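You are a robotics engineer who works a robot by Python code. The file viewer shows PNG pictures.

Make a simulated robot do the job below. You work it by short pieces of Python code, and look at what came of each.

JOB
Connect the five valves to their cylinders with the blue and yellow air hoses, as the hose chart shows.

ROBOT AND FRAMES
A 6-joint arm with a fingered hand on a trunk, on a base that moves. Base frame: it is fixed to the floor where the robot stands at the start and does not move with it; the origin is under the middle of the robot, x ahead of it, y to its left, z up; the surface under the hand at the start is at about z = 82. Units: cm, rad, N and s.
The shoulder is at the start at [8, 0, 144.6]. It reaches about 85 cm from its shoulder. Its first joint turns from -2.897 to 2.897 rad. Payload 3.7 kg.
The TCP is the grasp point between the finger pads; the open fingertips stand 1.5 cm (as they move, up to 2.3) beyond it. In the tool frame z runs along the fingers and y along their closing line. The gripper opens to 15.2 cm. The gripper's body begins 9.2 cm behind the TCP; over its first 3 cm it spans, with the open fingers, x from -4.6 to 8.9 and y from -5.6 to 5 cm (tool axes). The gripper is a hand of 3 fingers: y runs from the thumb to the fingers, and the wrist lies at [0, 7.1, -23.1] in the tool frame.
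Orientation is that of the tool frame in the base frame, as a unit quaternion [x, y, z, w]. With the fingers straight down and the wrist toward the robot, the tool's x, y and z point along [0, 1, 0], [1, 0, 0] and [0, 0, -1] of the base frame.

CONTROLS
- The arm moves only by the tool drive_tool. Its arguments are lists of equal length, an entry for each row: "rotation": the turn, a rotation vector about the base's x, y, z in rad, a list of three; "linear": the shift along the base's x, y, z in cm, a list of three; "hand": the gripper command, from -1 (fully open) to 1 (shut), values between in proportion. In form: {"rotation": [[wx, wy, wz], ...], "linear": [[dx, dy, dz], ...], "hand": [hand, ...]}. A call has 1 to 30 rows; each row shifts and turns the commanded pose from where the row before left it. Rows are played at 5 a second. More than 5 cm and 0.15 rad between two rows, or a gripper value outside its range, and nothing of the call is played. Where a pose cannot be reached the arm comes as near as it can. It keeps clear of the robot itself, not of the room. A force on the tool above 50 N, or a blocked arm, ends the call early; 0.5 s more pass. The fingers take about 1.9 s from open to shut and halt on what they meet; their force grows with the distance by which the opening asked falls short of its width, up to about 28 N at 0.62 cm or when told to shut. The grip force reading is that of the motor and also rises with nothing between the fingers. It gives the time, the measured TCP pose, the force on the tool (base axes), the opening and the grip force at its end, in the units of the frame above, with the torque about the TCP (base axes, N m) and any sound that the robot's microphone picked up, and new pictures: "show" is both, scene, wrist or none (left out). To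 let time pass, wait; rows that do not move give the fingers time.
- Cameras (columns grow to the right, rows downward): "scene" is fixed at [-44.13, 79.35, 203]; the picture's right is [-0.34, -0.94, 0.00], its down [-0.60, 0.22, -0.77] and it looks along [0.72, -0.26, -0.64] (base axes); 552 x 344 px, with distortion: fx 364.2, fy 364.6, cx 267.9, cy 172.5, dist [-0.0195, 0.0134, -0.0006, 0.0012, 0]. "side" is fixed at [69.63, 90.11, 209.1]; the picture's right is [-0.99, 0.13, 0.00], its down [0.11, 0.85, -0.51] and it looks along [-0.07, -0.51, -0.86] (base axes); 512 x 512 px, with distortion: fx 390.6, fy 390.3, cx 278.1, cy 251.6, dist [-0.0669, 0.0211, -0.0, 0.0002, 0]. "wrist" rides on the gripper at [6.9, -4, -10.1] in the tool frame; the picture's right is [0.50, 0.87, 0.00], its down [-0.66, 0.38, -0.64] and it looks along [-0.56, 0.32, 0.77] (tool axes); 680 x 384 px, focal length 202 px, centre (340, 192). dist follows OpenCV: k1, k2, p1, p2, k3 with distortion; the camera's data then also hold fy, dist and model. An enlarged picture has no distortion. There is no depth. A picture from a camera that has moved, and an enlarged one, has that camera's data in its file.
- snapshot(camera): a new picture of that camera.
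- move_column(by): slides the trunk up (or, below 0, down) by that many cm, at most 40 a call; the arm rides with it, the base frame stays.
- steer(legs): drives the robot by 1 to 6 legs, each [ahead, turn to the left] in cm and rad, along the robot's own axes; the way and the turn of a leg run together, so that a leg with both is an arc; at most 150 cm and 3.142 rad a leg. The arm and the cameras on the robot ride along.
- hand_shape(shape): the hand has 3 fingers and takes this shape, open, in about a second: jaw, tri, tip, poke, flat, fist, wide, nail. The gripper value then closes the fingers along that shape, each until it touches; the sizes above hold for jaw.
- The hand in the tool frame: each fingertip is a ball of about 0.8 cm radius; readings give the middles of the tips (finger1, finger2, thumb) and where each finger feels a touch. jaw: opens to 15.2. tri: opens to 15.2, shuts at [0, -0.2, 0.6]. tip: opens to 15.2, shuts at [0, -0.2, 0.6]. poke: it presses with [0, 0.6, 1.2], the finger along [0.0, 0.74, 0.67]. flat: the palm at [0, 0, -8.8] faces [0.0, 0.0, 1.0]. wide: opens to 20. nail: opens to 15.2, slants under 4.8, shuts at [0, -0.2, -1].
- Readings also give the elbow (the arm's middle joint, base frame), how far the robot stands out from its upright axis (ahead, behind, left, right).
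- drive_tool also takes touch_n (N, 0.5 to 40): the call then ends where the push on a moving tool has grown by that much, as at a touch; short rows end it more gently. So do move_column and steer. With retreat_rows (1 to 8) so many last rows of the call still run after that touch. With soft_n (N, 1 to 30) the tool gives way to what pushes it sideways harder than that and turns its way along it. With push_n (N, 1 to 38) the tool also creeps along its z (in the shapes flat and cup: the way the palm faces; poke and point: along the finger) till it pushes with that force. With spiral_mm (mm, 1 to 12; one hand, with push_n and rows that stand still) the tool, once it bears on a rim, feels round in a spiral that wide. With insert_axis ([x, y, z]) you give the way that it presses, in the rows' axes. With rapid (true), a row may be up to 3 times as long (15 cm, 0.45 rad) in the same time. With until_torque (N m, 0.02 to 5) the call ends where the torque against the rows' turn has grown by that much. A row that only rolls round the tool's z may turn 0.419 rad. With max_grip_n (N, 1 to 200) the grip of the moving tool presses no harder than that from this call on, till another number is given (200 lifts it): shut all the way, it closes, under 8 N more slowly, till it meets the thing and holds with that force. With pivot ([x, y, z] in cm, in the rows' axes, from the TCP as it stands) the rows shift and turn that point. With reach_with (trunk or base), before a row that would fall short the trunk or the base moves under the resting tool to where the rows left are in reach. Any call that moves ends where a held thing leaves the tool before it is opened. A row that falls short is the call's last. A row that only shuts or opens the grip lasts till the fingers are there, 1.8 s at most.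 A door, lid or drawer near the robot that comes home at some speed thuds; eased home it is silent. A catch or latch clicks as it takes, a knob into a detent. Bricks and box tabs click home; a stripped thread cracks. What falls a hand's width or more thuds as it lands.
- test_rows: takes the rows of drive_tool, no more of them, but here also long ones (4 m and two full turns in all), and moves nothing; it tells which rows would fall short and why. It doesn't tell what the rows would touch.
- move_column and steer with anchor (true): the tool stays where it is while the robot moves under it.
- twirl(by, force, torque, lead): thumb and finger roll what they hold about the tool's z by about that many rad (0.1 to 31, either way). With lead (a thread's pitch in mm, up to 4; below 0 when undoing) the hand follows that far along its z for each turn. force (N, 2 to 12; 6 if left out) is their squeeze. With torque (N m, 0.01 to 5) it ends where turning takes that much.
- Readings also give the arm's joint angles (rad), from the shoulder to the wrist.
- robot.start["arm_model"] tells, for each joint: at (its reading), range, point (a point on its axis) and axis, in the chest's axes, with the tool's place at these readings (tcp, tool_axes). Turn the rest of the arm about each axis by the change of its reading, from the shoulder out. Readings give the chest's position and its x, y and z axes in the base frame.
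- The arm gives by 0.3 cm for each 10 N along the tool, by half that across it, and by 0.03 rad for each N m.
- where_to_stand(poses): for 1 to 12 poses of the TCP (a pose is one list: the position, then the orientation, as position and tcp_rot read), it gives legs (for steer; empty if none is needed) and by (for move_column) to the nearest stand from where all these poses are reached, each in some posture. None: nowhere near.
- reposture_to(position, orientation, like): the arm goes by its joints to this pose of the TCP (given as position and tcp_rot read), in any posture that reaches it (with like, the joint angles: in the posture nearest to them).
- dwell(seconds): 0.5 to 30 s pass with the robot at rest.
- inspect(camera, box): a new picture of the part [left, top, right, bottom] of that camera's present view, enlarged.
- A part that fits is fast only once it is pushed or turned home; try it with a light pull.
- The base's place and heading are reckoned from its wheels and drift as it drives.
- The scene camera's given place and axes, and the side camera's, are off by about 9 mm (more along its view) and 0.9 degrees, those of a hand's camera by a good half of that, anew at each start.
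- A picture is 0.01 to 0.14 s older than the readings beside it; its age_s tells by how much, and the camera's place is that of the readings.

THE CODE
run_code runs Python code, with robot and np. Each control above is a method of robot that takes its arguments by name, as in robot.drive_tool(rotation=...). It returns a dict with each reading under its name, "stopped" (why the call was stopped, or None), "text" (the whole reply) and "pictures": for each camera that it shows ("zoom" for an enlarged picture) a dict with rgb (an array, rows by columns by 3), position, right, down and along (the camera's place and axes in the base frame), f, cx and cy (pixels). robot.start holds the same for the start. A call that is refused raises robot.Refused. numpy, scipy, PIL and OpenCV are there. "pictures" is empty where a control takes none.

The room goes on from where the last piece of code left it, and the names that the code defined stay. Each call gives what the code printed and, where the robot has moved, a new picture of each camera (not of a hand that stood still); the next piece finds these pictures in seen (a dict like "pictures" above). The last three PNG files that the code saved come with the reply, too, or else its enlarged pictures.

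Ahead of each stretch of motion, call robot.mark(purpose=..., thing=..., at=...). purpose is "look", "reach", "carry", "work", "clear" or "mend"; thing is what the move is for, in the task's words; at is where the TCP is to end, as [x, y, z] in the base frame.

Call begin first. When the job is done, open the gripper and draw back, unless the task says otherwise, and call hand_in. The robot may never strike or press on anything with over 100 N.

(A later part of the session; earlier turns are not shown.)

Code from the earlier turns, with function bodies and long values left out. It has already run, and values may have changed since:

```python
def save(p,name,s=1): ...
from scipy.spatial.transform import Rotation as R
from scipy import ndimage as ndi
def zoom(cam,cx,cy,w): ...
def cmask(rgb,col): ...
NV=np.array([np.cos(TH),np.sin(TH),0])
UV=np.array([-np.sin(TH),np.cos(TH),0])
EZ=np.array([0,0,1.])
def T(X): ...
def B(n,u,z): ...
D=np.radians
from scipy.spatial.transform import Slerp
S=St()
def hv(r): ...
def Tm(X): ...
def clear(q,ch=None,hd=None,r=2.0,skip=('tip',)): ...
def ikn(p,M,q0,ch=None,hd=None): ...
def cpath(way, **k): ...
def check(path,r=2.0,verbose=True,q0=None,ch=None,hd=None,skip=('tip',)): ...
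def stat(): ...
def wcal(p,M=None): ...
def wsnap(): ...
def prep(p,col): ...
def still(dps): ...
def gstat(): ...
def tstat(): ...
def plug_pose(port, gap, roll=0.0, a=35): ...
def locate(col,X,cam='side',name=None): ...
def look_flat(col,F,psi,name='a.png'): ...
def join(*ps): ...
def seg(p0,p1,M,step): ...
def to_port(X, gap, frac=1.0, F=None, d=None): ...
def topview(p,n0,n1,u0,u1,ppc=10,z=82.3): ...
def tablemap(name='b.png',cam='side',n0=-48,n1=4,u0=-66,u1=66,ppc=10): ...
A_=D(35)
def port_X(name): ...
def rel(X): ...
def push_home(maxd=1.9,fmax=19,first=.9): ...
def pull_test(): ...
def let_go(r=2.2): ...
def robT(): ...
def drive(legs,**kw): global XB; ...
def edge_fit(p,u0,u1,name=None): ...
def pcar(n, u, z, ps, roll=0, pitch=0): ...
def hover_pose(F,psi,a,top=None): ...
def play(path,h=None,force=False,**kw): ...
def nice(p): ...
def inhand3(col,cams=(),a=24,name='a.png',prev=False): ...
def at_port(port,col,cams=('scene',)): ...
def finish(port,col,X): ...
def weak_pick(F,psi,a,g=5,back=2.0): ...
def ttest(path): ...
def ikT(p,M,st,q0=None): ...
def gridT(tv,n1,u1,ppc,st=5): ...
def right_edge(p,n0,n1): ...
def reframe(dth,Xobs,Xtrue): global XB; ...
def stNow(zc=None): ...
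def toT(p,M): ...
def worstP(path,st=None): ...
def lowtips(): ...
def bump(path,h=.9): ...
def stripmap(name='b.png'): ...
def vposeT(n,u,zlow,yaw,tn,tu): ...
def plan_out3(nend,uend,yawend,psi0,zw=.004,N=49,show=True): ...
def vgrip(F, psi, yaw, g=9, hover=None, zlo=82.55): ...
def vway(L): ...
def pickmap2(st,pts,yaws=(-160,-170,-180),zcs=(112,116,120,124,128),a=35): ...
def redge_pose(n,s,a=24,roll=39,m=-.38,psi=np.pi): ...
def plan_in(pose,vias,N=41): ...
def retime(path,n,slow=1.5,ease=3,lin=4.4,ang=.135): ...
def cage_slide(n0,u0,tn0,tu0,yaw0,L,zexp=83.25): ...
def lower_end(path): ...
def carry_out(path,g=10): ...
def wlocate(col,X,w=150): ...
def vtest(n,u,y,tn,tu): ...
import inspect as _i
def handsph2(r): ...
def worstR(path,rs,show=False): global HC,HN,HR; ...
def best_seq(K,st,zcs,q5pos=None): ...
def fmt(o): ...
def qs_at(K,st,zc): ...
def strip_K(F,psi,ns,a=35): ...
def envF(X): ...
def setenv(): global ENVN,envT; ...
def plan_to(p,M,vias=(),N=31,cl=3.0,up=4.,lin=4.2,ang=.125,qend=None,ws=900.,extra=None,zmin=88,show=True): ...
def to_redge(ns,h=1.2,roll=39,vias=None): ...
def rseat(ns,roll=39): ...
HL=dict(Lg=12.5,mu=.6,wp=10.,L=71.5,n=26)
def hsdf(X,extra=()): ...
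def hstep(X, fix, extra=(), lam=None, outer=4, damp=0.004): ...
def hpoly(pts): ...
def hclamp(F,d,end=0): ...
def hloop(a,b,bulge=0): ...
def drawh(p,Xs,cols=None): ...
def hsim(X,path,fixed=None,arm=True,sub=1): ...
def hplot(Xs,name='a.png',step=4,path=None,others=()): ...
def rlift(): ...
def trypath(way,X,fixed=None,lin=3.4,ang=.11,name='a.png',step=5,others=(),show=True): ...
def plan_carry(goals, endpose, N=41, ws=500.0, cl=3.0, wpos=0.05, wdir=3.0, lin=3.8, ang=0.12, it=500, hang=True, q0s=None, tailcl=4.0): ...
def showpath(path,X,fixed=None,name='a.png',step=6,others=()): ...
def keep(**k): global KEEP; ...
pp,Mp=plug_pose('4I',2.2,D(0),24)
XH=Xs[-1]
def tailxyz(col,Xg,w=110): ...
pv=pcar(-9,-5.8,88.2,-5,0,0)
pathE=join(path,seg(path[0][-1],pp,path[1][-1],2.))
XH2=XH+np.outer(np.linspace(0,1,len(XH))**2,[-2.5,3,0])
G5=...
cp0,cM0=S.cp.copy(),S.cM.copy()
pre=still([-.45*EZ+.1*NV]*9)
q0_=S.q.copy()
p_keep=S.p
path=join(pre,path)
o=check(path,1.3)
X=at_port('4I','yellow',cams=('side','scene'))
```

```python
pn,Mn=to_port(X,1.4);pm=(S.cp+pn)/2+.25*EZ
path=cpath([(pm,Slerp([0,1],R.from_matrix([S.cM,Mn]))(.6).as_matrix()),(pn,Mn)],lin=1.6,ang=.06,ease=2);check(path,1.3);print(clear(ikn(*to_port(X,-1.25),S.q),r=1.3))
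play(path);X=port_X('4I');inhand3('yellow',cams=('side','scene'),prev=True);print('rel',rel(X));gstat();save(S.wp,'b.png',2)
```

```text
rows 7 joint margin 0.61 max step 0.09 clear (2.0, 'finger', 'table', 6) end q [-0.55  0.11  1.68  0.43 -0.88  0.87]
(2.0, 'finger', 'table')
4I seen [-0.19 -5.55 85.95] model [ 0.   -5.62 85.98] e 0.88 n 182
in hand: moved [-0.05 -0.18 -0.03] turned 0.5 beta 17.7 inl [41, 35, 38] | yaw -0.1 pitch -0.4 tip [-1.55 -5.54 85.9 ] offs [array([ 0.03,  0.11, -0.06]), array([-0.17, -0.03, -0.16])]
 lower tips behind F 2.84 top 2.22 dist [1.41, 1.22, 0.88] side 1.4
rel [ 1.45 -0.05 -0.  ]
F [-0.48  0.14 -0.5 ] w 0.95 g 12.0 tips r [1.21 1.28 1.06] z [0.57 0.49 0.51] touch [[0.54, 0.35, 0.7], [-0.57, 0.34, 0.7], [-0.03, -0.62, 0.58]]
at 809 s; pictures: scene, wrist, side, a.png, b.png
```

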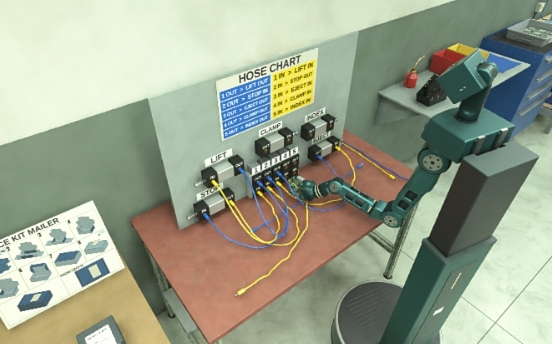

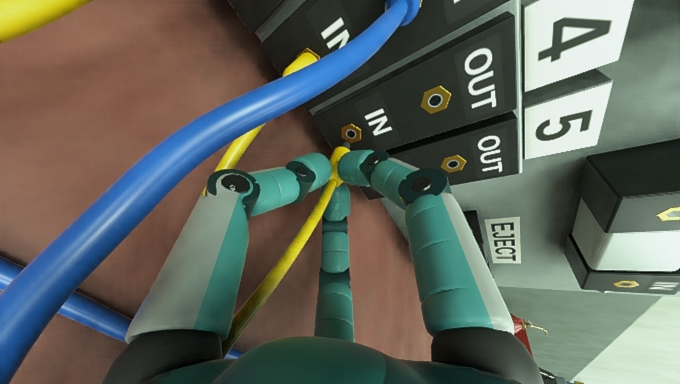

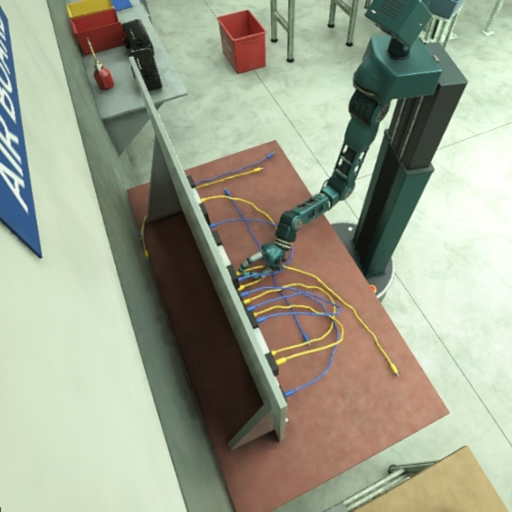

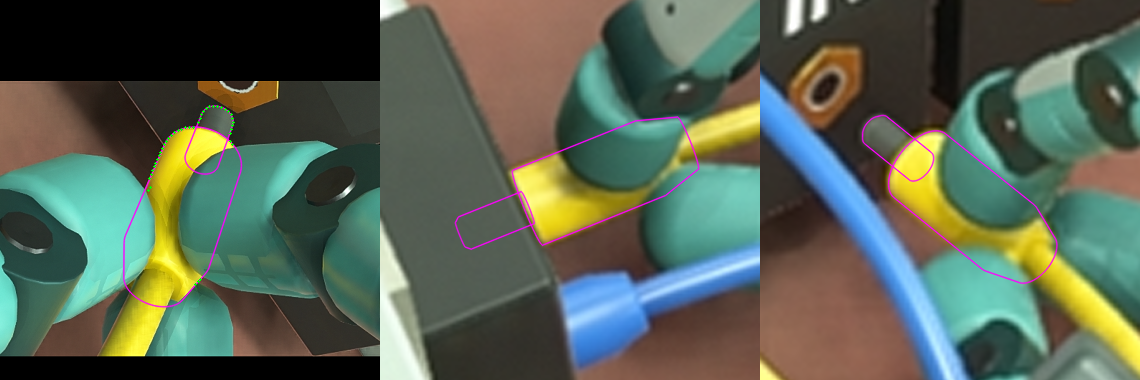

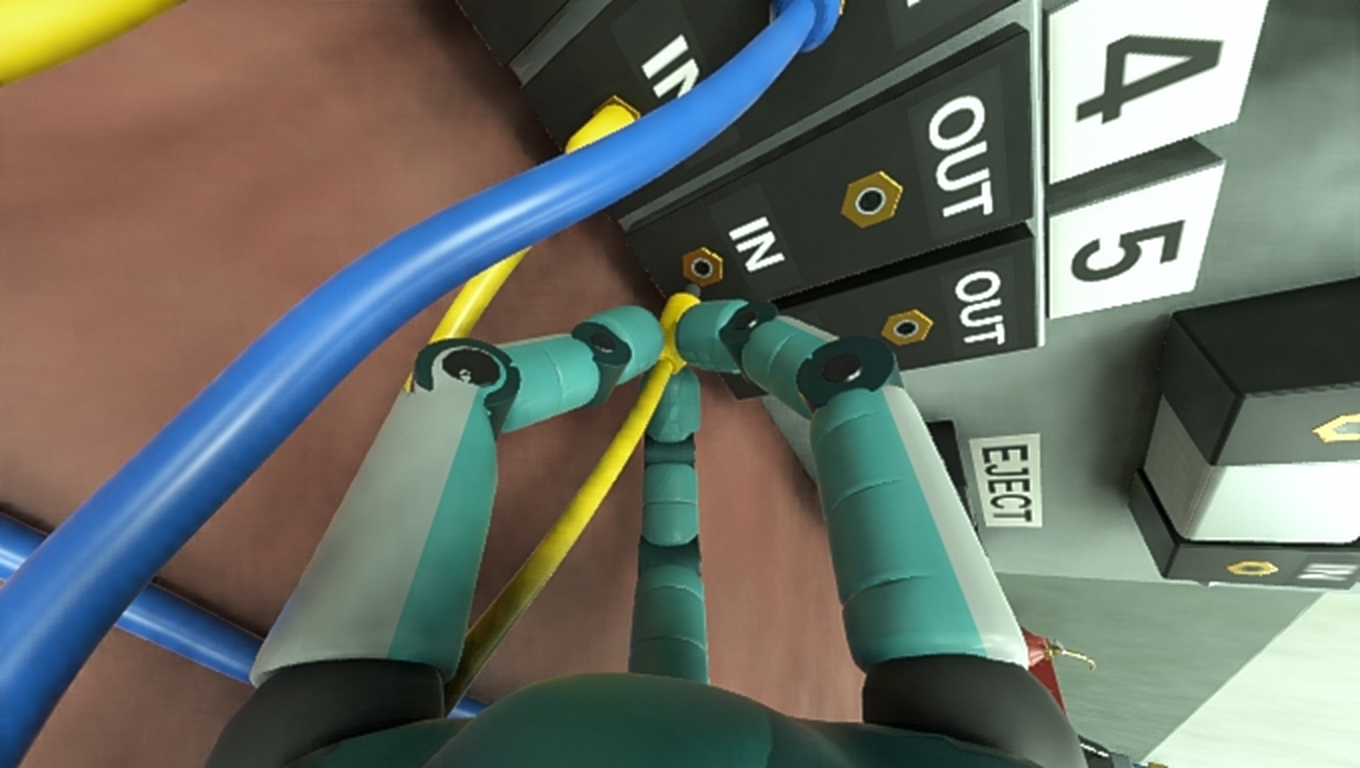

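```python
S.Ft=S.Ft-.6*(S.Ft-np.array([.58,.34,3.13]));print(rel(X));S.thing='yellow hose'
ok=finish('4I','yellow',X);print(ok)
```

```text
[ 1.42  0.03 -0.08]
entered 0.40, stopped False F [-5.16  0.12  2.4 ] w 1.03 g 15.6 tips r [1.12 1.28 1.06] z [0.41 0.49 0.51] touch [[0.58, 0.39, 0.84], [-0.61, 0.34, 0.56], [-0.04, -0.57, 0.6]] 
HEARD snap
 push 0.92 moved 0.73 [-10.6   0.1   3. ] snap
F [-10.58   0.1    3.  ] w 1.09 g 23.6 tips r [1.12 1.18 1.02] z [0.41 0.52 0.47] touch [[0.69, 0.4, 0.89], [-0.59, 0.29, 0.6], [0.01, -0.6, 0.51]] 
pull [7.  2.  2.4] moved -0.10
F [-0.7  0.1  0.2] w 2.99 g 0.1 tips r [2.28 2.29 2.45] z [0.61 0.57 0.7 ] touch None 
gap 0.17 yaw 1.9 pitch 2.7 inl [82]
13 seated
True
at 816 s; pictures: scene, wrist, side, a.png, c.png
```

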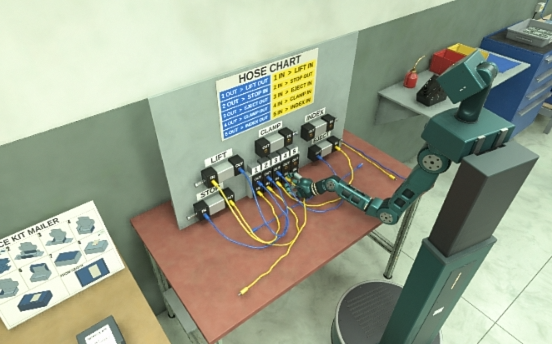

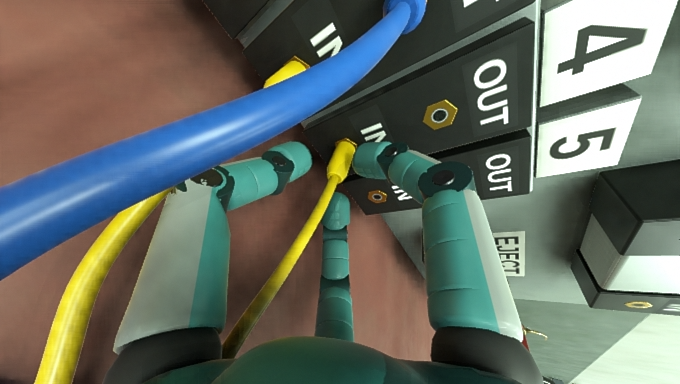

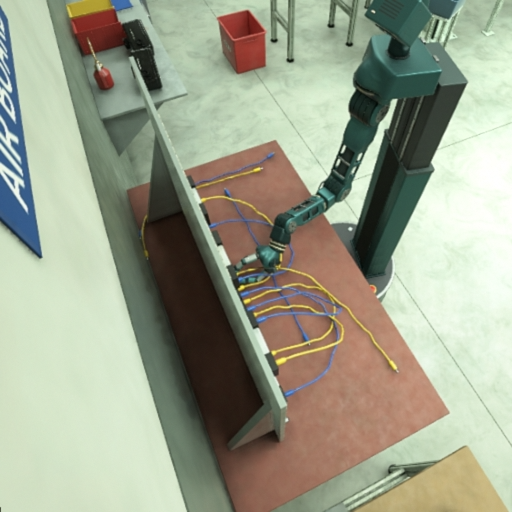

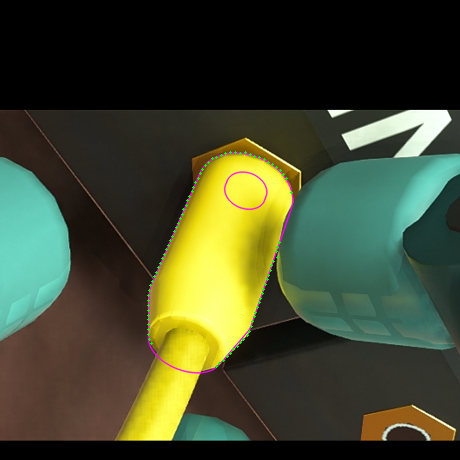

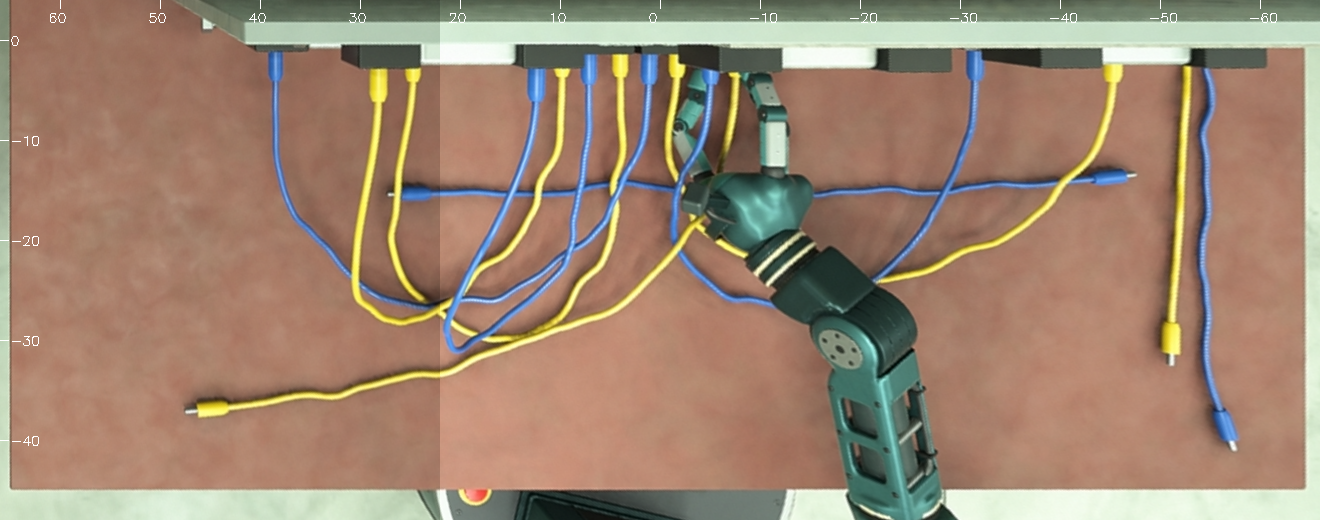

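```python
FB,pB,im=locate('blue',B(-38.5,-56,82.7),name='a.png')
def plan_from(pre,p,M,**k):
    # a short Cartesian way out, then an optimised joint path to (p,M), as one flowing path
    cp0,cM0,q0=S.cp.copy(),S.cM.copy(),S.q.copy();p1=cpath(pre,lin=.6,ang=.03,ease=0);q=q0
    for a_,b_ in zip(*p1): q=ikT(*toT(a_,b_),stNow(),q)
    S.cp,S.cM,S.q=p1[0][-1],p1[1][-1],q
    try: p2=plan_to(p,M,lin=.8,ang=.03,show=False,**k)
    finally: S.cp,S.cM,S.q=cp0,cM0,q0
    P=np.vstack([cp0,p1[0],p2[0]]);Ms=np.concatenate([[cM0],p1[1],p2[1]]);w=np.minimum(1,np.minimum(np.arange(len(P)),np.arange(len(P))[::-1])/8.)[:,None]
    P=P*(1-w)+w*ndi.gaussian_filter1d(P,3,axis=0,mode='nearest');qq=R.from_matrix(Ms).as_quat();qq*=np.cumprod(np.r_[1,np.sign((qq[1:]*qq[:-1]).sum(1))])[:,None];qq=qq*(1-w)+w*ndi.gaussian_filter1d(qq,3,axis=0,mode='nearest');Rs=R.from_quat(qq)
    d_=np.linalg.norm(P[1:]-cp0,axis=1);slow=1+1.6*np.exp(-(d_/7)**2)
    ds=np.maximum(np.linalg.norm(np.diff(P,axis=0),axis=1)/4.2,(Rs[1:]*Rs[:-1].inv()).magnitude()/.125)*slow+1e-6;s=np.r_[0,np.cumsum(ds)];n=int(np.ceil(s[-1]+2.5))
    e=np.minimum(1,np.minimum(np.arange(n)+2,n-np.arange(n))/4);tt=np.minimum(np.cumsum(e)/e.sum()*s[-1],s[-1]);path=(np.c_[[np.interp(tt,s,P[:,i]) for i in range(3)]].T,Slerp(s,Rs)(tt).as_matrix())
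    print(worstP(path),ttest(path),Tm(path[0])[::3].round(0).tolist());return path
hvec=lambda:np.array([np.cos(S.hd),np.sin(S.hd),0])
keep(loopR=([-27,-41,70],[0,0,85]),portR=([-12,-41,70],[0,-24,90.5]),valv=([-15,-1,70],[0,16,92]),loopL=([-32,3,70],[0,40,89]))
HC,HR,HN=handsph2(2.0);ph,Mh=hover_pose(FB,pB,A_);DA=13.6
pre=[(S.cp-2.5*NV+2.6*EZ-.2*UV,S.cM),(S.cp-6*NV+5.5*EZ-3*UV,S.cM),(S.cp-8*NV+9*EZ-8*UV,S.cM)]
path=plan_from(pre,ph+2.5*EZ-DA*hvec(),Mh,up=0,cl=4.,zmin=0)
```

```text
side F [-31.07 -50.71] yaw 177.8 e 0.35
((3.86, 12, 'tip/portR'), 'margin 0.02 elbow 1.67', 110)  would fall short: row 22, 23, 24, 25, 26, 27, 28 (row 22: joint 6 at its end (1 is at the shoulder); short by 1.5 cm and 0.122 rad; another posture of the arm reaches the last pose; with reach_with the robot looks for a place from which the rows are in reach)
((-1.6, 0, 'finger/valv'), 'margin 0.02 elbow 1.64', 34) every row is in reach [[-4.0, -6.0, 87.0], [-8.0, -7.0, 90.0], [-11.0, -15.0, 95.0], [-13.0, -23.0, 96.0], [-15.0, -30.0, 96.0], [-18.0, -37.0, 94.0], [-22.0, -42.0, 92.0], [-26.0, -46.0, 90.0], [-31.0, -48.0, 89.0], [-36.0, -49.0, 89.0], [-40.0, -49.0, 89.0], [-42.0, -48.0, 89.0]]
at 816 s; pictures: scene, wrist, side, a.png
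```

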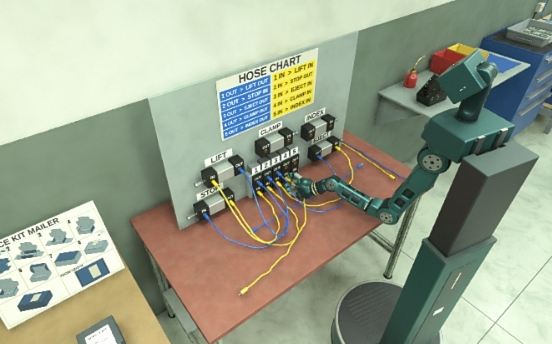

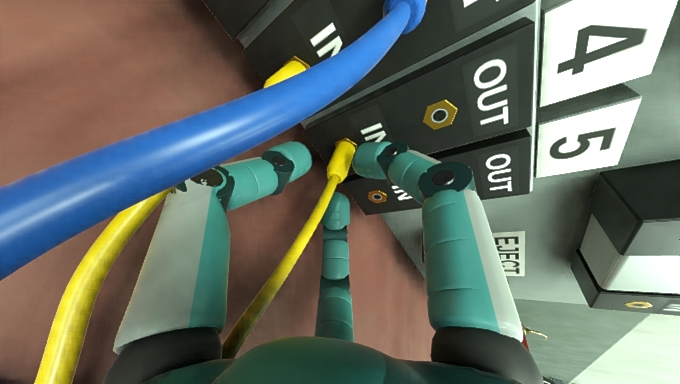

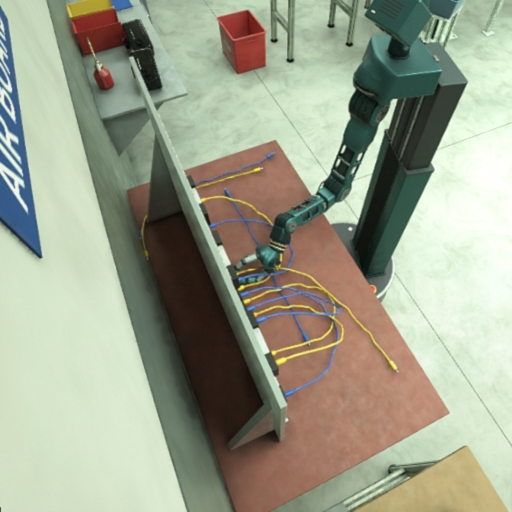

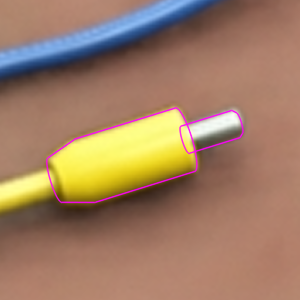

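```python
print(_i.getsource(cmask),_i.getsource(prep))
FB,pB,im=locate('b',B(-38.5,-56,82.7),name='a.png')
ph,Mh=hover_pose(FB,pB,A_)
path=plan_from(pre,ph+2.5*EZ-DA*hvec(),Mh,up=0,cl=4.,zmin=0)
```

```text
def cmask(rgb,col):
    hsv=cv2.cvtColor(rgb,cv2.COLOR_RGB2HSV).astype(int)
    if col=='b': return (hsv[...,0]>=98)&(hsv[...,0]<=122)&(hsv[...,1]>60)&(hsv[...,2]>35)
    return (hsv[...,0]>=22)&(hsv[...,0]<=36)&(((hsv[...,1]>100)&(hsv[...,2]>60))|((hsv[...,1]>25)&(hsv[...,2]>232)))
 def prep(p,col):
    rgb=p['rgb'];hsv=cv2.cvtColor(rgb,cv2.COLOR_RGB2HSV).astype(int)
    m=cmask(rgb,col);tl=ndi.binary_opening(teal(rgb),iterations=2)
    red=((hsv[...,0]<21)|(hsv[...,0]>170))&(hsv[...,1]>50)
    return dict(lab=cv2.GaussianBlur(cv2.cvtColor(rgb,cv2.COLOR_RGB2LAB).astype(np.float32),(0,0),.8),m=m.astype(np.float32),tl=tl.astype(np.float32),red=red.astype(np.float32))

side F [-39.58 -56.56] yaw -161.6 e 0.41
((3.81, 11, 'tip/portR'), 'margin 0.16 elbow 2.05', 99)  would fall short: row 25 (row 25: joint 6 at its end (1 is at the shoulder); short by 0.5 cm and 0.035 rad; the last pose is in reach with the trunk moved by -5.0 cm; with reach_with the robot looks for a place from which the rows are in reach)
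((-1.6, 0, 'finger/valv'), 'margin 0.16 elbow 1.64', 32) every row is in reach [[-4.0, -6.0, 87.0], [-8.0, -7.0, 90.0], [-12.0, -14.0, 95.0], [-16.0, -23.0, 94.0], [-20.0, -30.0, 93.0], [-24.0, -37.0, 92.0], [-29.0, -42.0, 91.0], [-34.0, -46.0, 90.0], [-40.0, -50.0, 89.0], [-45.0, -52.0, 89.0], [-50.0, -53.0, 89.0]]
at 816 s; pictures: scene, wrist, side, a.png
```

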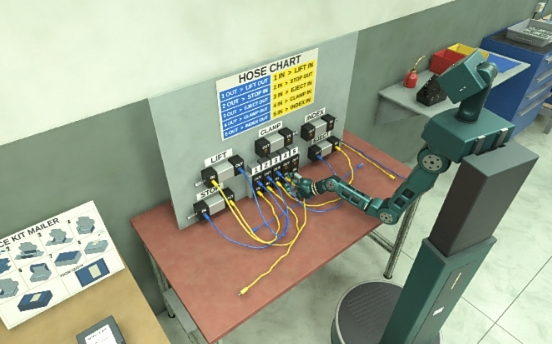

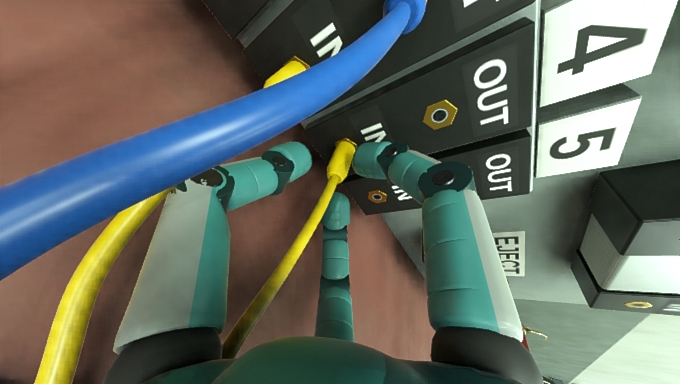

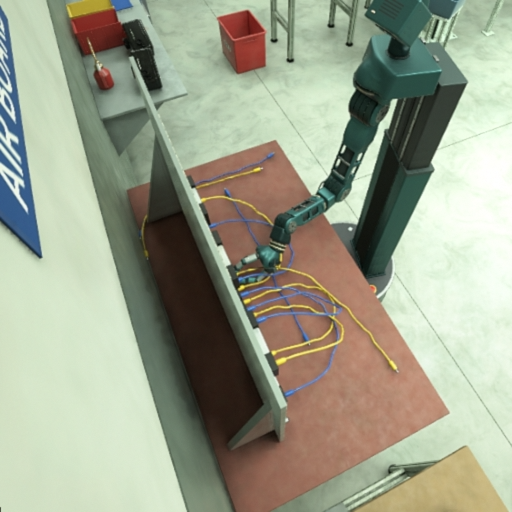

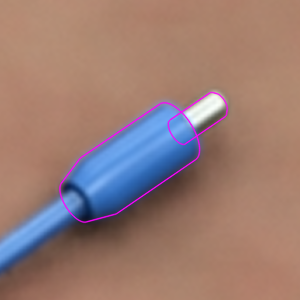

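```python
S.thing='blue hose on the right strip'
k_=5;robot.mark(purpose='clear',thing='yellow hose in valve 4 IN',at=path[0][k_].tolist())
robot.mark(purpose='reach',thing=S.thing,at=ph.tolist())
n=len(path[0]);r=play(path,[S.h]*8+[hv(1.62)]*(n-8));stat();print(r['stopped'])
if not r['stopped']:
    r=drive([[DA,0]]);print(r.get('heard'));FB,pB,im=locate('b',B(-38.5,-56,82.7)) if False else (FB,pB,None)
    S.wp=wsnap();b=wcal(S.wp);a=gridT(topview(b,-50,-25,-70,-45,28,z=82.),-25,-45,28);save(a,'b.png',1);tablemap('c.png')
```

```text
T [-50.09 -53.14  89.09] err [-0.13  0.09 -0.07] 0.007 F [-0.21 -0.36  0.2 ] q [ 0.5   0.09  2.05 -0.73 -1.73  2.56] zc 127.89 tips r [1.6  1.64 1.64] z [0.6  0.57 0.58] grip 0.1 
None
robot [-53.6 -23.  -13.8]
None
at 825 s; pictures: scene, wrist, side, b.png, c.png
```

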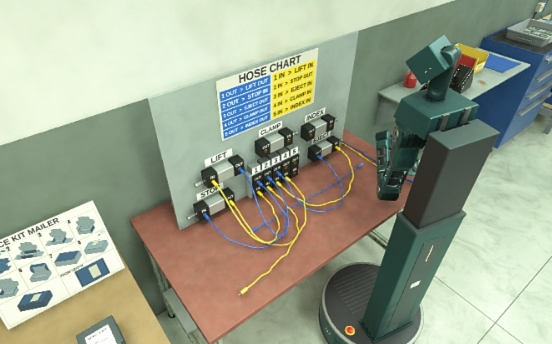

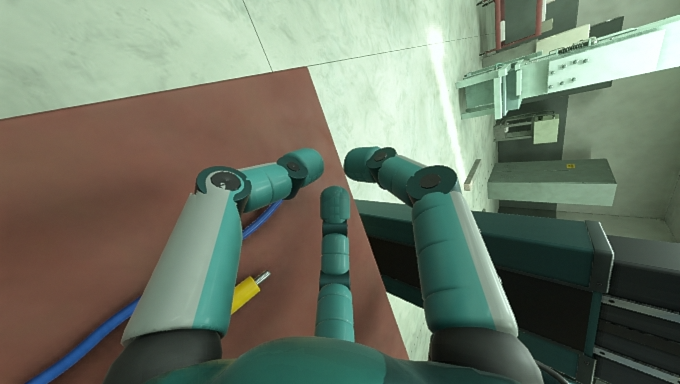

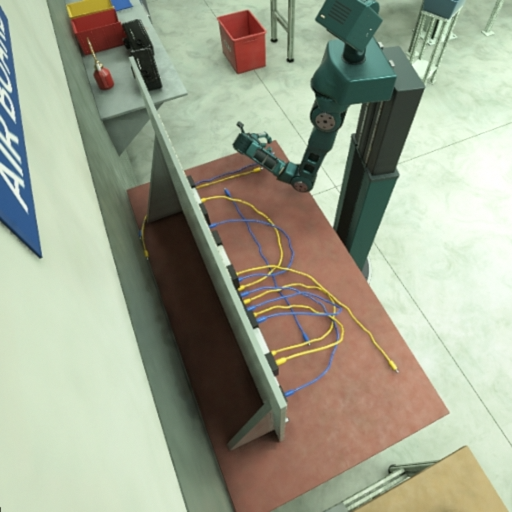

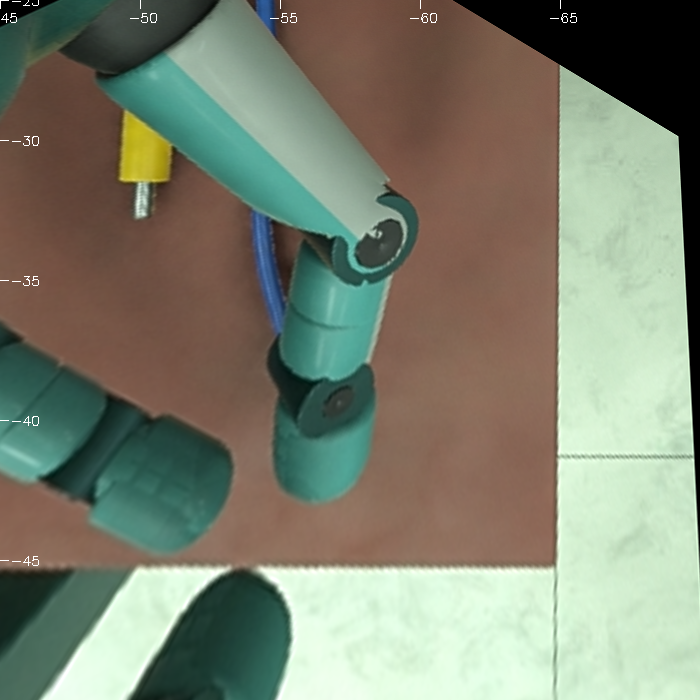

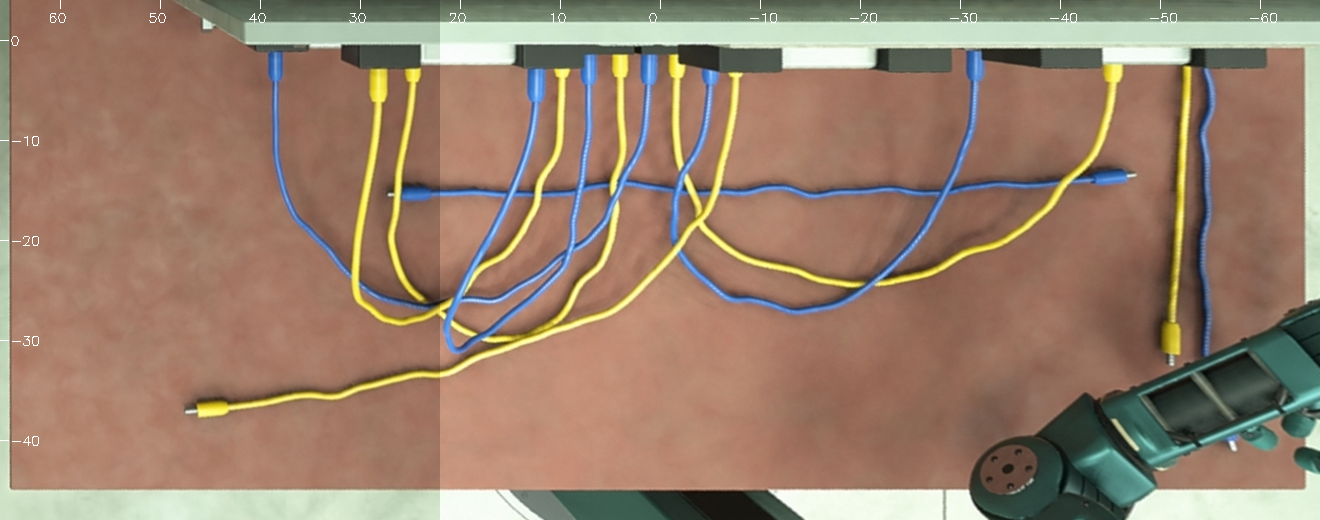

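```python
e1=right_edge(b,-44,-29);e2=edge_fit(b,-64,-46);print(T(b['position']))
ue_=e1[0]+e1[1]*-40;FBt=T(FB);reframe(0,(e2[0],ue_),(-44.97,-64.9));UE=-64.95;FB=B(*FBt)
ph,Mh=hover_pose(FB,pB,A_);robot.mark(purpose='reach',thing=S.thing,at=ph.tolist());play(cpath([(ph,Mh)],lin=1.3,ease=1));stat()
Fw,pw=look_flat('b',FB,pB)
```

```text
right edge u -65.18 at n=0, slope -0.0074 100 -43.8 -29.0
edge n -45.26 at u -58.2 slope -0.001 pts 76 -63.8 -48.2
[-29.71 -60.97  98.44]
robot [-53.35 -23.01 -13.77]
T [-36.52 -56.42  86.5 ] err [ 0.23  0.11 -0.16] 0.002 F [ 0.49  0.28 -0.4 ] q [ 0.49  0.07  1.97 -0.73 -1.65  2.64] zc 127.84 tips r [1.6  1.64 1.64] z [0.6  0.57 0.58] grip 0.1 
flat [-39.58 -56.5 ] yaw -160.9 shift [-0.    0.06] inl 63 e 0.82
at 826 s; pictures: scene, wrist, side, a.png
```

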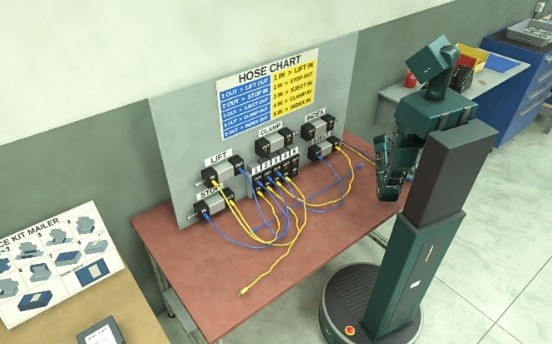

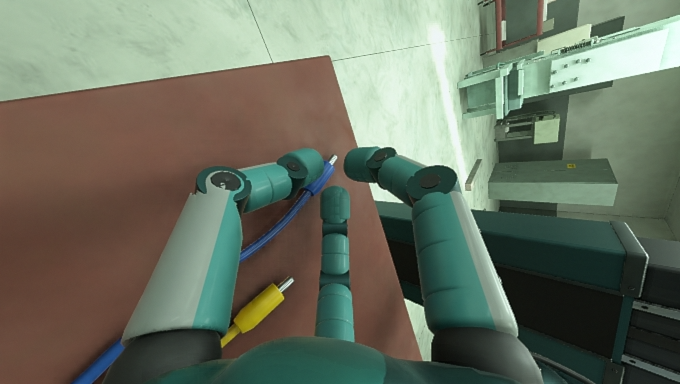

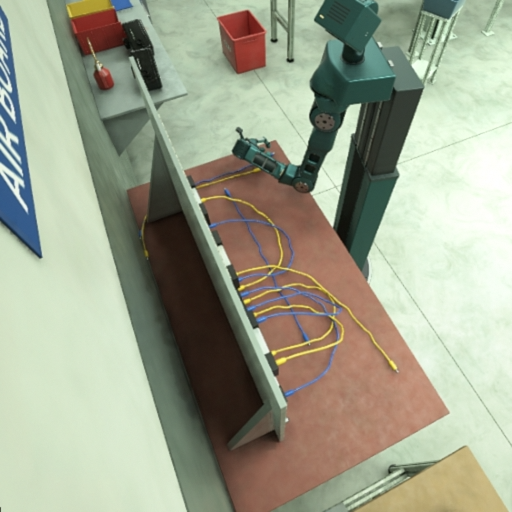

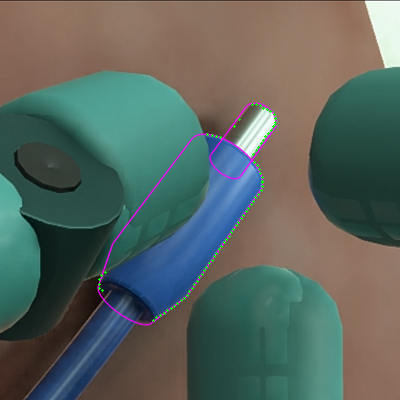

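```python
ok=weak_pick(Fw,pw,A_,back=1.65) and to_redge(-39.5,h=1.4)
if ok: ok=rseat(-39.5)
print(ok)
if ok:
    inhand3('b',cams=())
```

```text
pinch: tips z [82.98 83.06] F [1.26 0.78 0.1 ] w 1.6 g 2.6 tips r [1.03 1.57 1.64] z [0.45 0.51 0.58] touch [None, [-1.06, 0.12, 0.6], [-0.53, -1.06, 0.66]] 
rows 15 joint margin 0.23 max step 0.18 clear (0.9, 'finger', 'table', 7) end q [ 0.8   0.79  0.59 -0.55 -1.65  2.59]
F [-1.29 -1.61  0.6 ] w 1.41 g 6.0 tips r [0.69 1.51 1.33] z [0.32 0.63 0.47] touch [None, [-1.14, 0.06, 0.71], [-0.38, -0.99, 0.71]] 
sunk, stopped False s 0.04 side -0.11
F [ 1.02 -3.72  1.8 ] w 1.85 g 0.1 tips r [1.12 1.59 1.62] z [0.43 0.51 0.51] touch [[0.48, 0.15, 0.58], None, [-0.08, -0.87, 0.44]] 
 tips [[-39.73, -66.0, 83.42], [-39.02, -63.87, 82.83], [-39.01, -66.02, 81.09]] touch [[-39.61, -65.75, 82.8], [-39.07, -65.68, 81.76]]
True
in hand: moved [-0.34 -0.25  0.13] turned 17.7 beta 23.4 inl [46] | yaw -173.7 pitch -8.7 tip [-42.28 -65.64  81.42] offs []
 lower tips behind F 2.11 top 1.52 dist [1.72, 1.66, 1.09] side 10.1
at 836 s; pictures: scene, wrist, side, c.png, a.png
```

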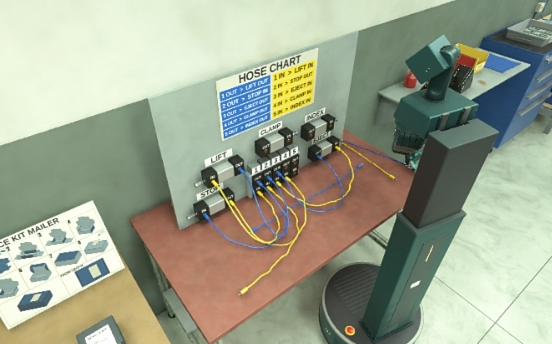

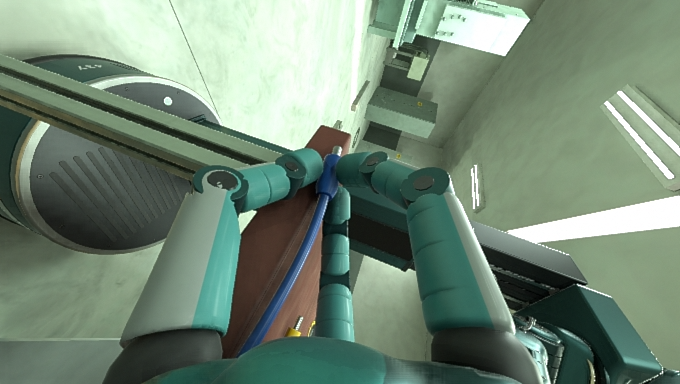

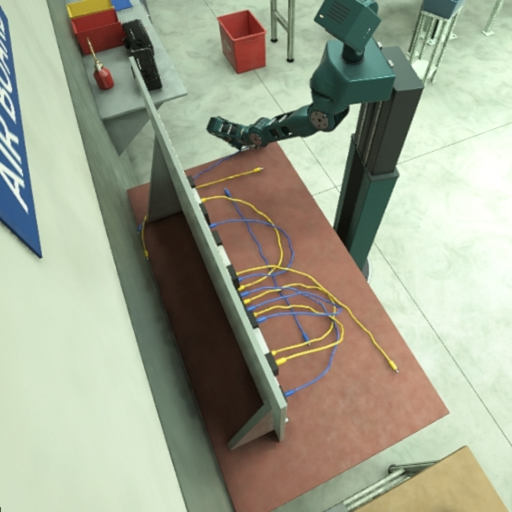

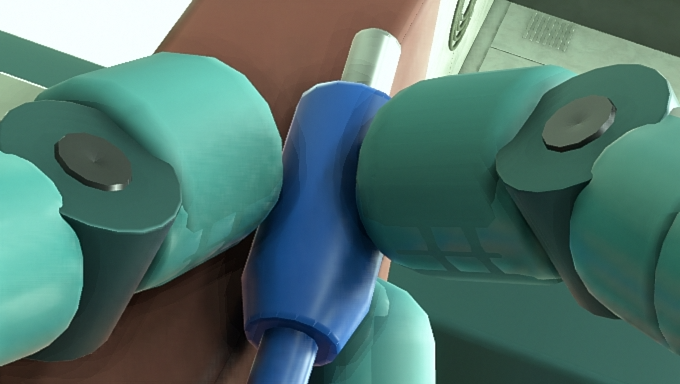

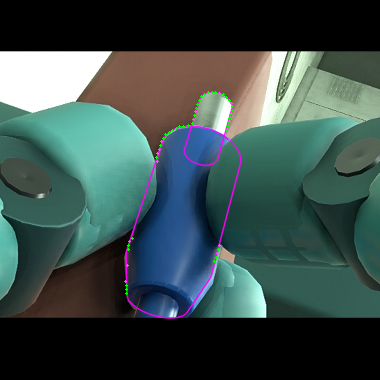

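```python
play(still([.06*S.up-.07*UV]*2+[0*EZ]*2),hv(1.0),max_grip_n=16);tstat()
inhand3('b',cams=());print(S.Ft,S.dt);save(wcal(zoom('wrist',334,172,114)),'c.png')
```

```text
F [-0.49  0.45  1.8 ] w 1.56 g 15.7 tips r [1.16 1.03 1.62] z [0.46 0.41 0.51] touch [[0.62, 0.21, 0.75], [-0.64, 0.04, 0.53], [-0.08, -1.02, 0.47]] 
 tips [[-39.84, -66.1, 83.39], [-39.13, -64.46, 82.83], [-39.07, -66.02, 81.09]] touch [[-39.89, -65.82, 82.84], [-39.21, -64.82, 82.39], [-39.14, -65.74, 81.62]]
in hand: moved [-0.31 -0.24  0.21] turned 11.9 beta 21.3 inl [42] | yaw -175.8 pitch -9.4 tip [-42.25 -65.82  81.55] offs []
 lower tips behind F 1.95 top 1.40 dist [1.49, 1.35, 1.07] side 9.0
[ 0.61 -0.51  2.15] [0.36 0.03 0.93]
at 837 s; pictures: scene, wrist, side, a.png, c.png
```

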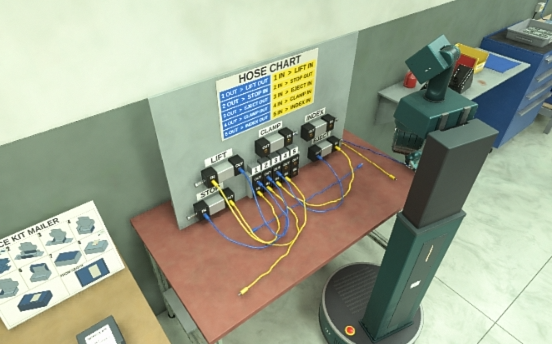

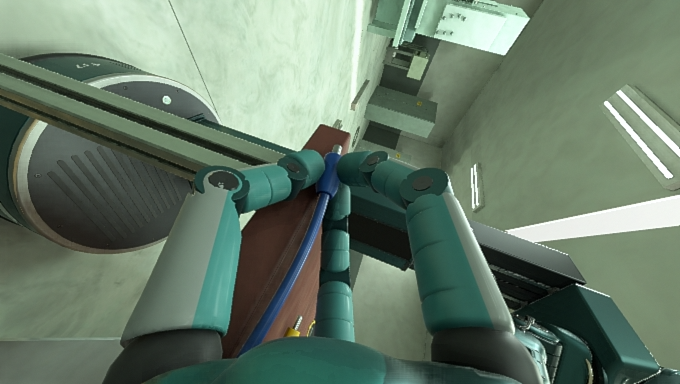

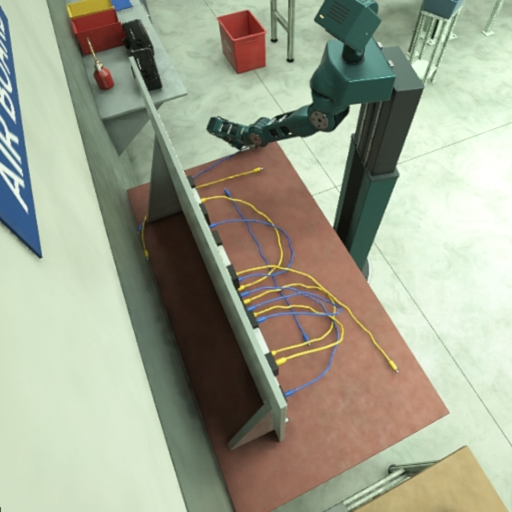

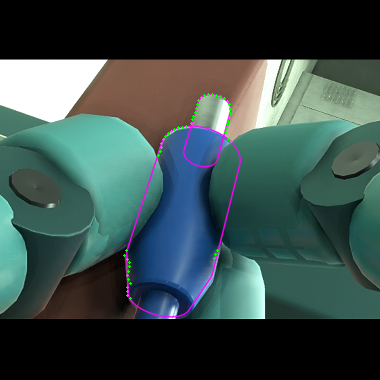

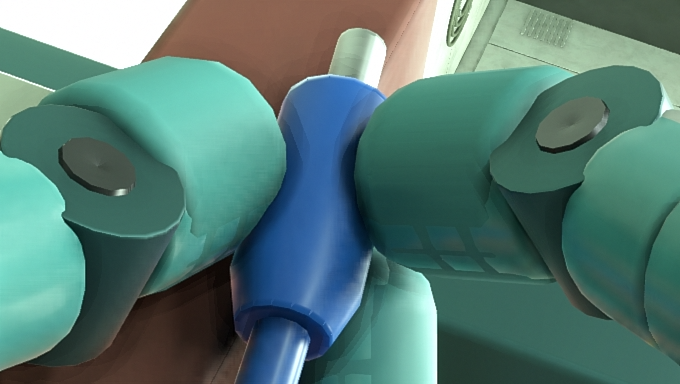

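```python
HC,HR,HN=handsph2(1.3);S.thing='blue hose'
way=rlift()+[(S.cp+.9*S.up+6*EZ-1.0*NV,S.cM)];path=cpath(way,lin=1.5,ang=.1,ease=2);print(worstP(path))
robot.mark(purpose='carry',thing=S.thing+' to '+nice('4O'),at=plug_pose('4O',2.2,0,24)[0].tolist())
r=play(path);gstat();t=S.r.get('touch');assert t and all(v is not None for v in t)
r=drive([[-13.3,0]]);gstat();print(r.get('heard'));inhand3('b',cams=('side',),prev=True);stripmap()
```

```text
((1.68, 0, 'palm/table'), 'margin 0.12 elbow 0.55', 7)
F [-0.3  0.4  0.6] w 1.48 g 11.7 tips r [1.16 1.02 1.62] z [0.46 0.54 0.51] touch [[0.65, 0.19, 0.62], [-0.51, 0.11, 0.42], [0.02, -1.17, 0.47]] 
robot [-66.1 -20.  -13.9]
F [-0.45  0.23  0.6 ] w 1.56 g 11.0 tips r [1.22 1.02 1.62] z [0.38 0.54 0.51] touch [[0.53, 0.14, 0.55], [-0.49, 0.18, 0.36], [0.09, -1.05, 0.47]] 
None
in hand: moved [-0.12  0.01 -0.09] turned 1.2 beta 22.5 inl [32, 4] | yaw -174.8 pitch -8.8 tip [-56.35 -63.27  88.3 ] offs [array([-0.04, -0.01,  0.02])]
 lower tips behind F 1.78 top 1.32 dist [1.65, 1.26, 1.09] side 9.7
at 842 s; pictures: scene, wrist, side, a.png, b.png
```

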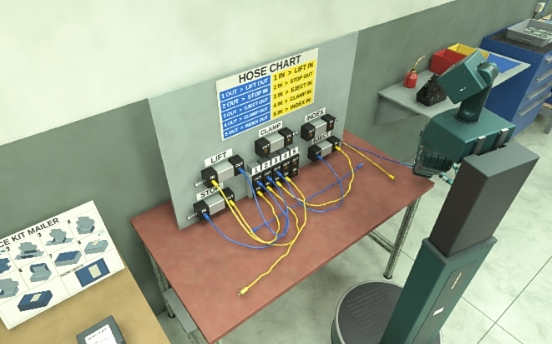

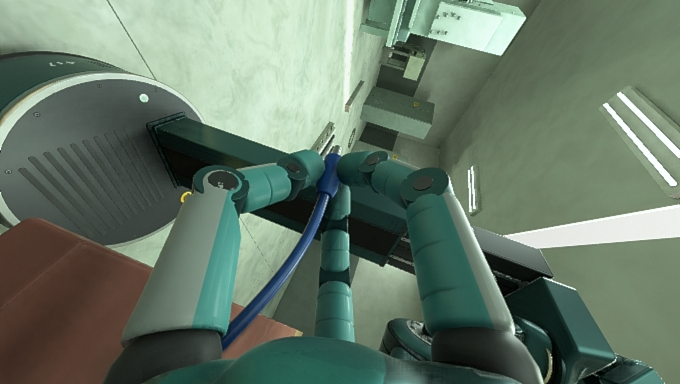

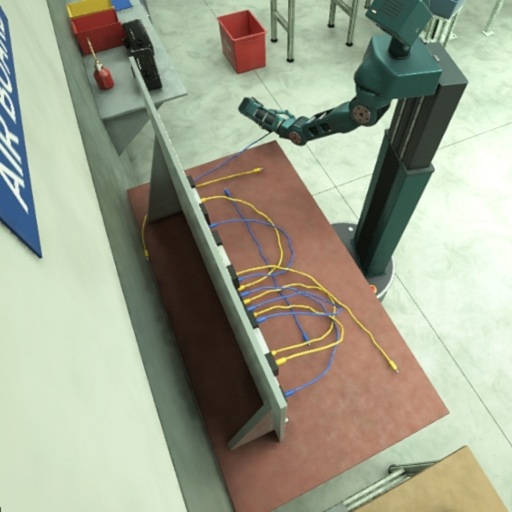

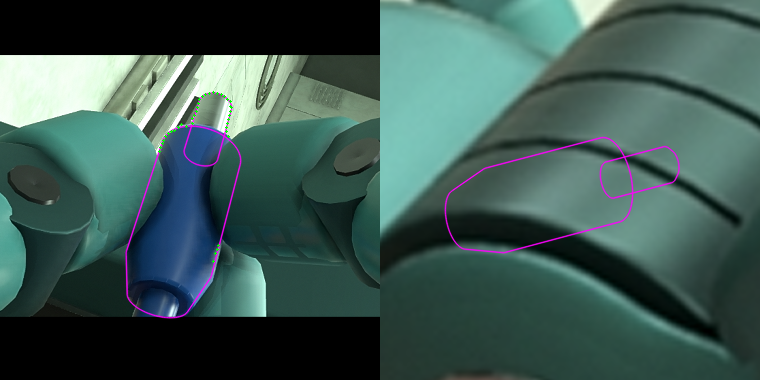

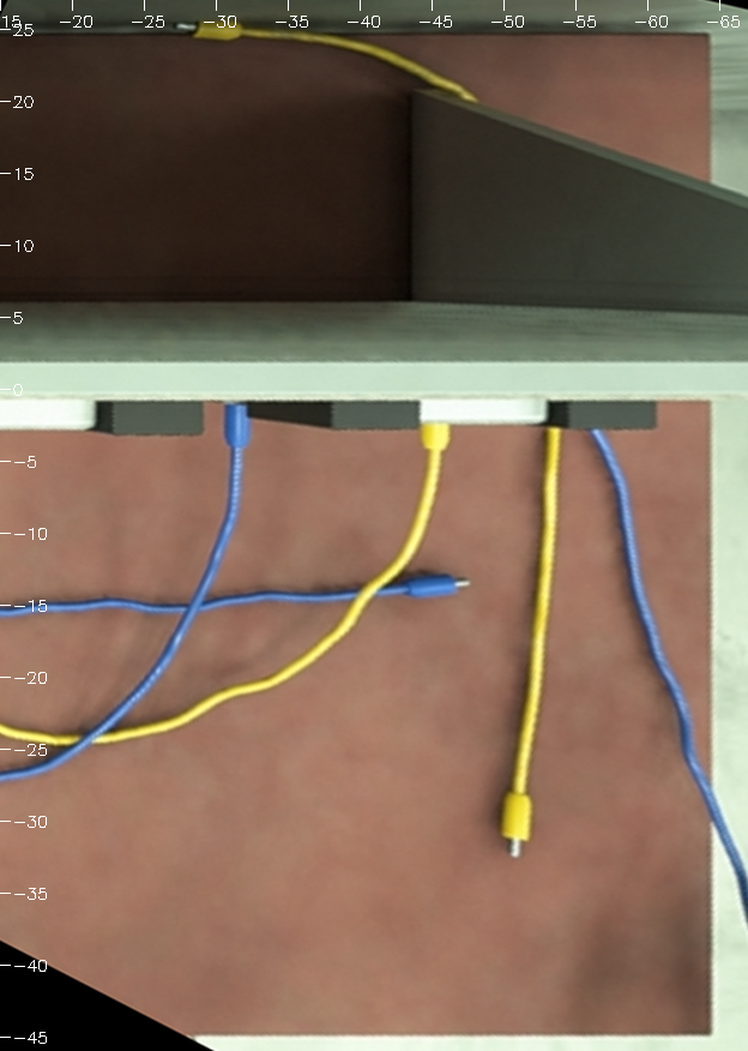

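```python
S.Ft=np.array([.66,-.3,2.1]);S.dt=np.array([.35,.06,.935]);S.dt/=np.linalg.norm(S.dt)
HL.update(mu=.4,L=72.5)
F0=T(S.p+S.M@S.Ft);XB_=hpoly([F0,F0+[9,.3,-1.5],[-25,-61,82.4],[-3,-56.5,82.3],[8,-53.5,82.3],[16,-50.5,82.3]]);XB_=hsim(XB_,still([0*EZ]*2),arm=False)[0][-1];print(XB_[-1])
keep(portR=([-12,-41,70],[0,-24,90.5]),valv=([-15,7,70],[0,16,94]),loopL=([-32,9,70],[0,40,90]),loopR=([-27,-41,70],[0,0,85]))
pv=pcar(-8.5,-6.2,94,3,0,0);pp,Mp=plug_pose('4O',2.2,D(0),24)
G6=[(-55,-65,108,-170,30,-20),(-54,-63,130,-160,25,-38),(-50,-59,147,-140,20,-52),(-42,-47,147,-85,10,-58),(-34,-32,133,-25,0,-50),(-25,-17,115,10,0,-30),(-15,-9,100,10,0,-8)]
path=plan_carry(G6,pv,N=45,wpos=.08,ws=400.,lin=3.6);pathE=join(path,seg(path[0][-1],plug_pose('4O',-1.25,0,24)[0],path[1][-1],2.));Xs=showpath(pathE,XB_,step=5)
```

```text
[ 15.18 -51.17  82.68]
0 [-55. -63.  89.] h-177 e-6 [ 0.81  0.69  0.99 -0.61 -1.89  2.41] m 0.11 s 0.03 (4.69, 'finger/table') (8.3, 'roll') tail [ 15. -51.  83.]
5 [-55. -65. 104.] h-171 e14 [ 0.71  0.64  1.33 -1.12 -1.91  2.19] m 0.10 s 0.11 (9.0, 'tip/table') (8.7, 'roll') tail [ 10. -53.  83.]
10 [-55. -64. 122.] h-165 e27 [ 0.62  0.69  1.77 -1.43 -1.77  1.74] m 0.24 s 0.10 (9.0, 'tip/table') (9.4, 'roll') tail [ -1. -55.  83.]
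15 [-53. -61. 140.] h-158 e46 [ 0.54  0.78  2.11 -1.44 -1.38  1.3 ] m 0.46 s 0.10 (9.0, 'tip/table') (8.6, 'roll') tail [-14. -56.  83.]
20 [-46. -54. 147.] h-172 e75 [ 0.47  0.6   2.34 -1.3  -0.84  1.07] m 0.23 s 0.11 (9.0, 'tip/table') (5.1, 'roll') tail [-19. -57.  83.]
25 [-38. -44. 144.] h86 e74 [ 0.43  0.27  2.46 -1.08 -0.27  1.01] m 0.11 s 0.11 (8.59, 'upper/table') (4.1, 'roll') tail [-19. -57.  83.]
30 [-33. -34. 135.] h88 e70 [ 0.29 -0.08  2.44 -0.78  0.18  0.95] m 0.12 s 0.07 (8.73, 'upper/column') (3.0, 'roll') tail [-19. -57.  83.]
35 [-29. -26. 127.] h102 e78 [-0.05 -0.26  2.28 -0.52  0.41  0.9 ] m 0.29 s 0.08 (3.06, 'upper/column') (1.6, 'wrist') tail [-19. -57.  83.]
40 [-23. -18. 118.] h-4 e81 [-0.46 -0.29  2.1  -0.26  0.37  0.89] m 0.46 s 0.07 (2.75, 'upper/column') (4.5, 'roll') tail [-22. -60.  83.]
45 [-17. -12. 108.] h-4 e50 [-0.68 -0.32  2.13 -0.06 -0.07  0.99] m 0.44 s 0.11 (2.71, 'upper/column') (6.8, 'roll') tail [-22. -61.  83.]
50 [-12.  -8.  98.] h1 e17 [-0.67 -0.16  2.17  0.17 -0.79  1.07] m 0.39 s 0.16 (7.0, 'upper/column') (8.5, 'roll') tail [-22. -61.  83.]
55 [-7. -6. 94.] h3 e-0 [-0.6   0.08  2.04  0.28 -1.18  1.11] m 0.52 s 0.06 (6.68, 'finger/loopR') (9.3, 'roll') tail [-23. -61.  83.]
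59 [-0. -6. 92.] h3 e-0 [-0.55  0.25  1.76  0.34 -1.09  1.03] m 0.80 s 0.07 (0.38, 'tip/blocks') (9.1, 'roll') tail [-23. -61.  83.]
((0.38, 59, 'tip/blocks'), 'margin 0.10 elbow 0.99', 60) (1.6, 'wrist') every row is in reach
at 842 s; pictures: scene, wrist, side, a.png
```

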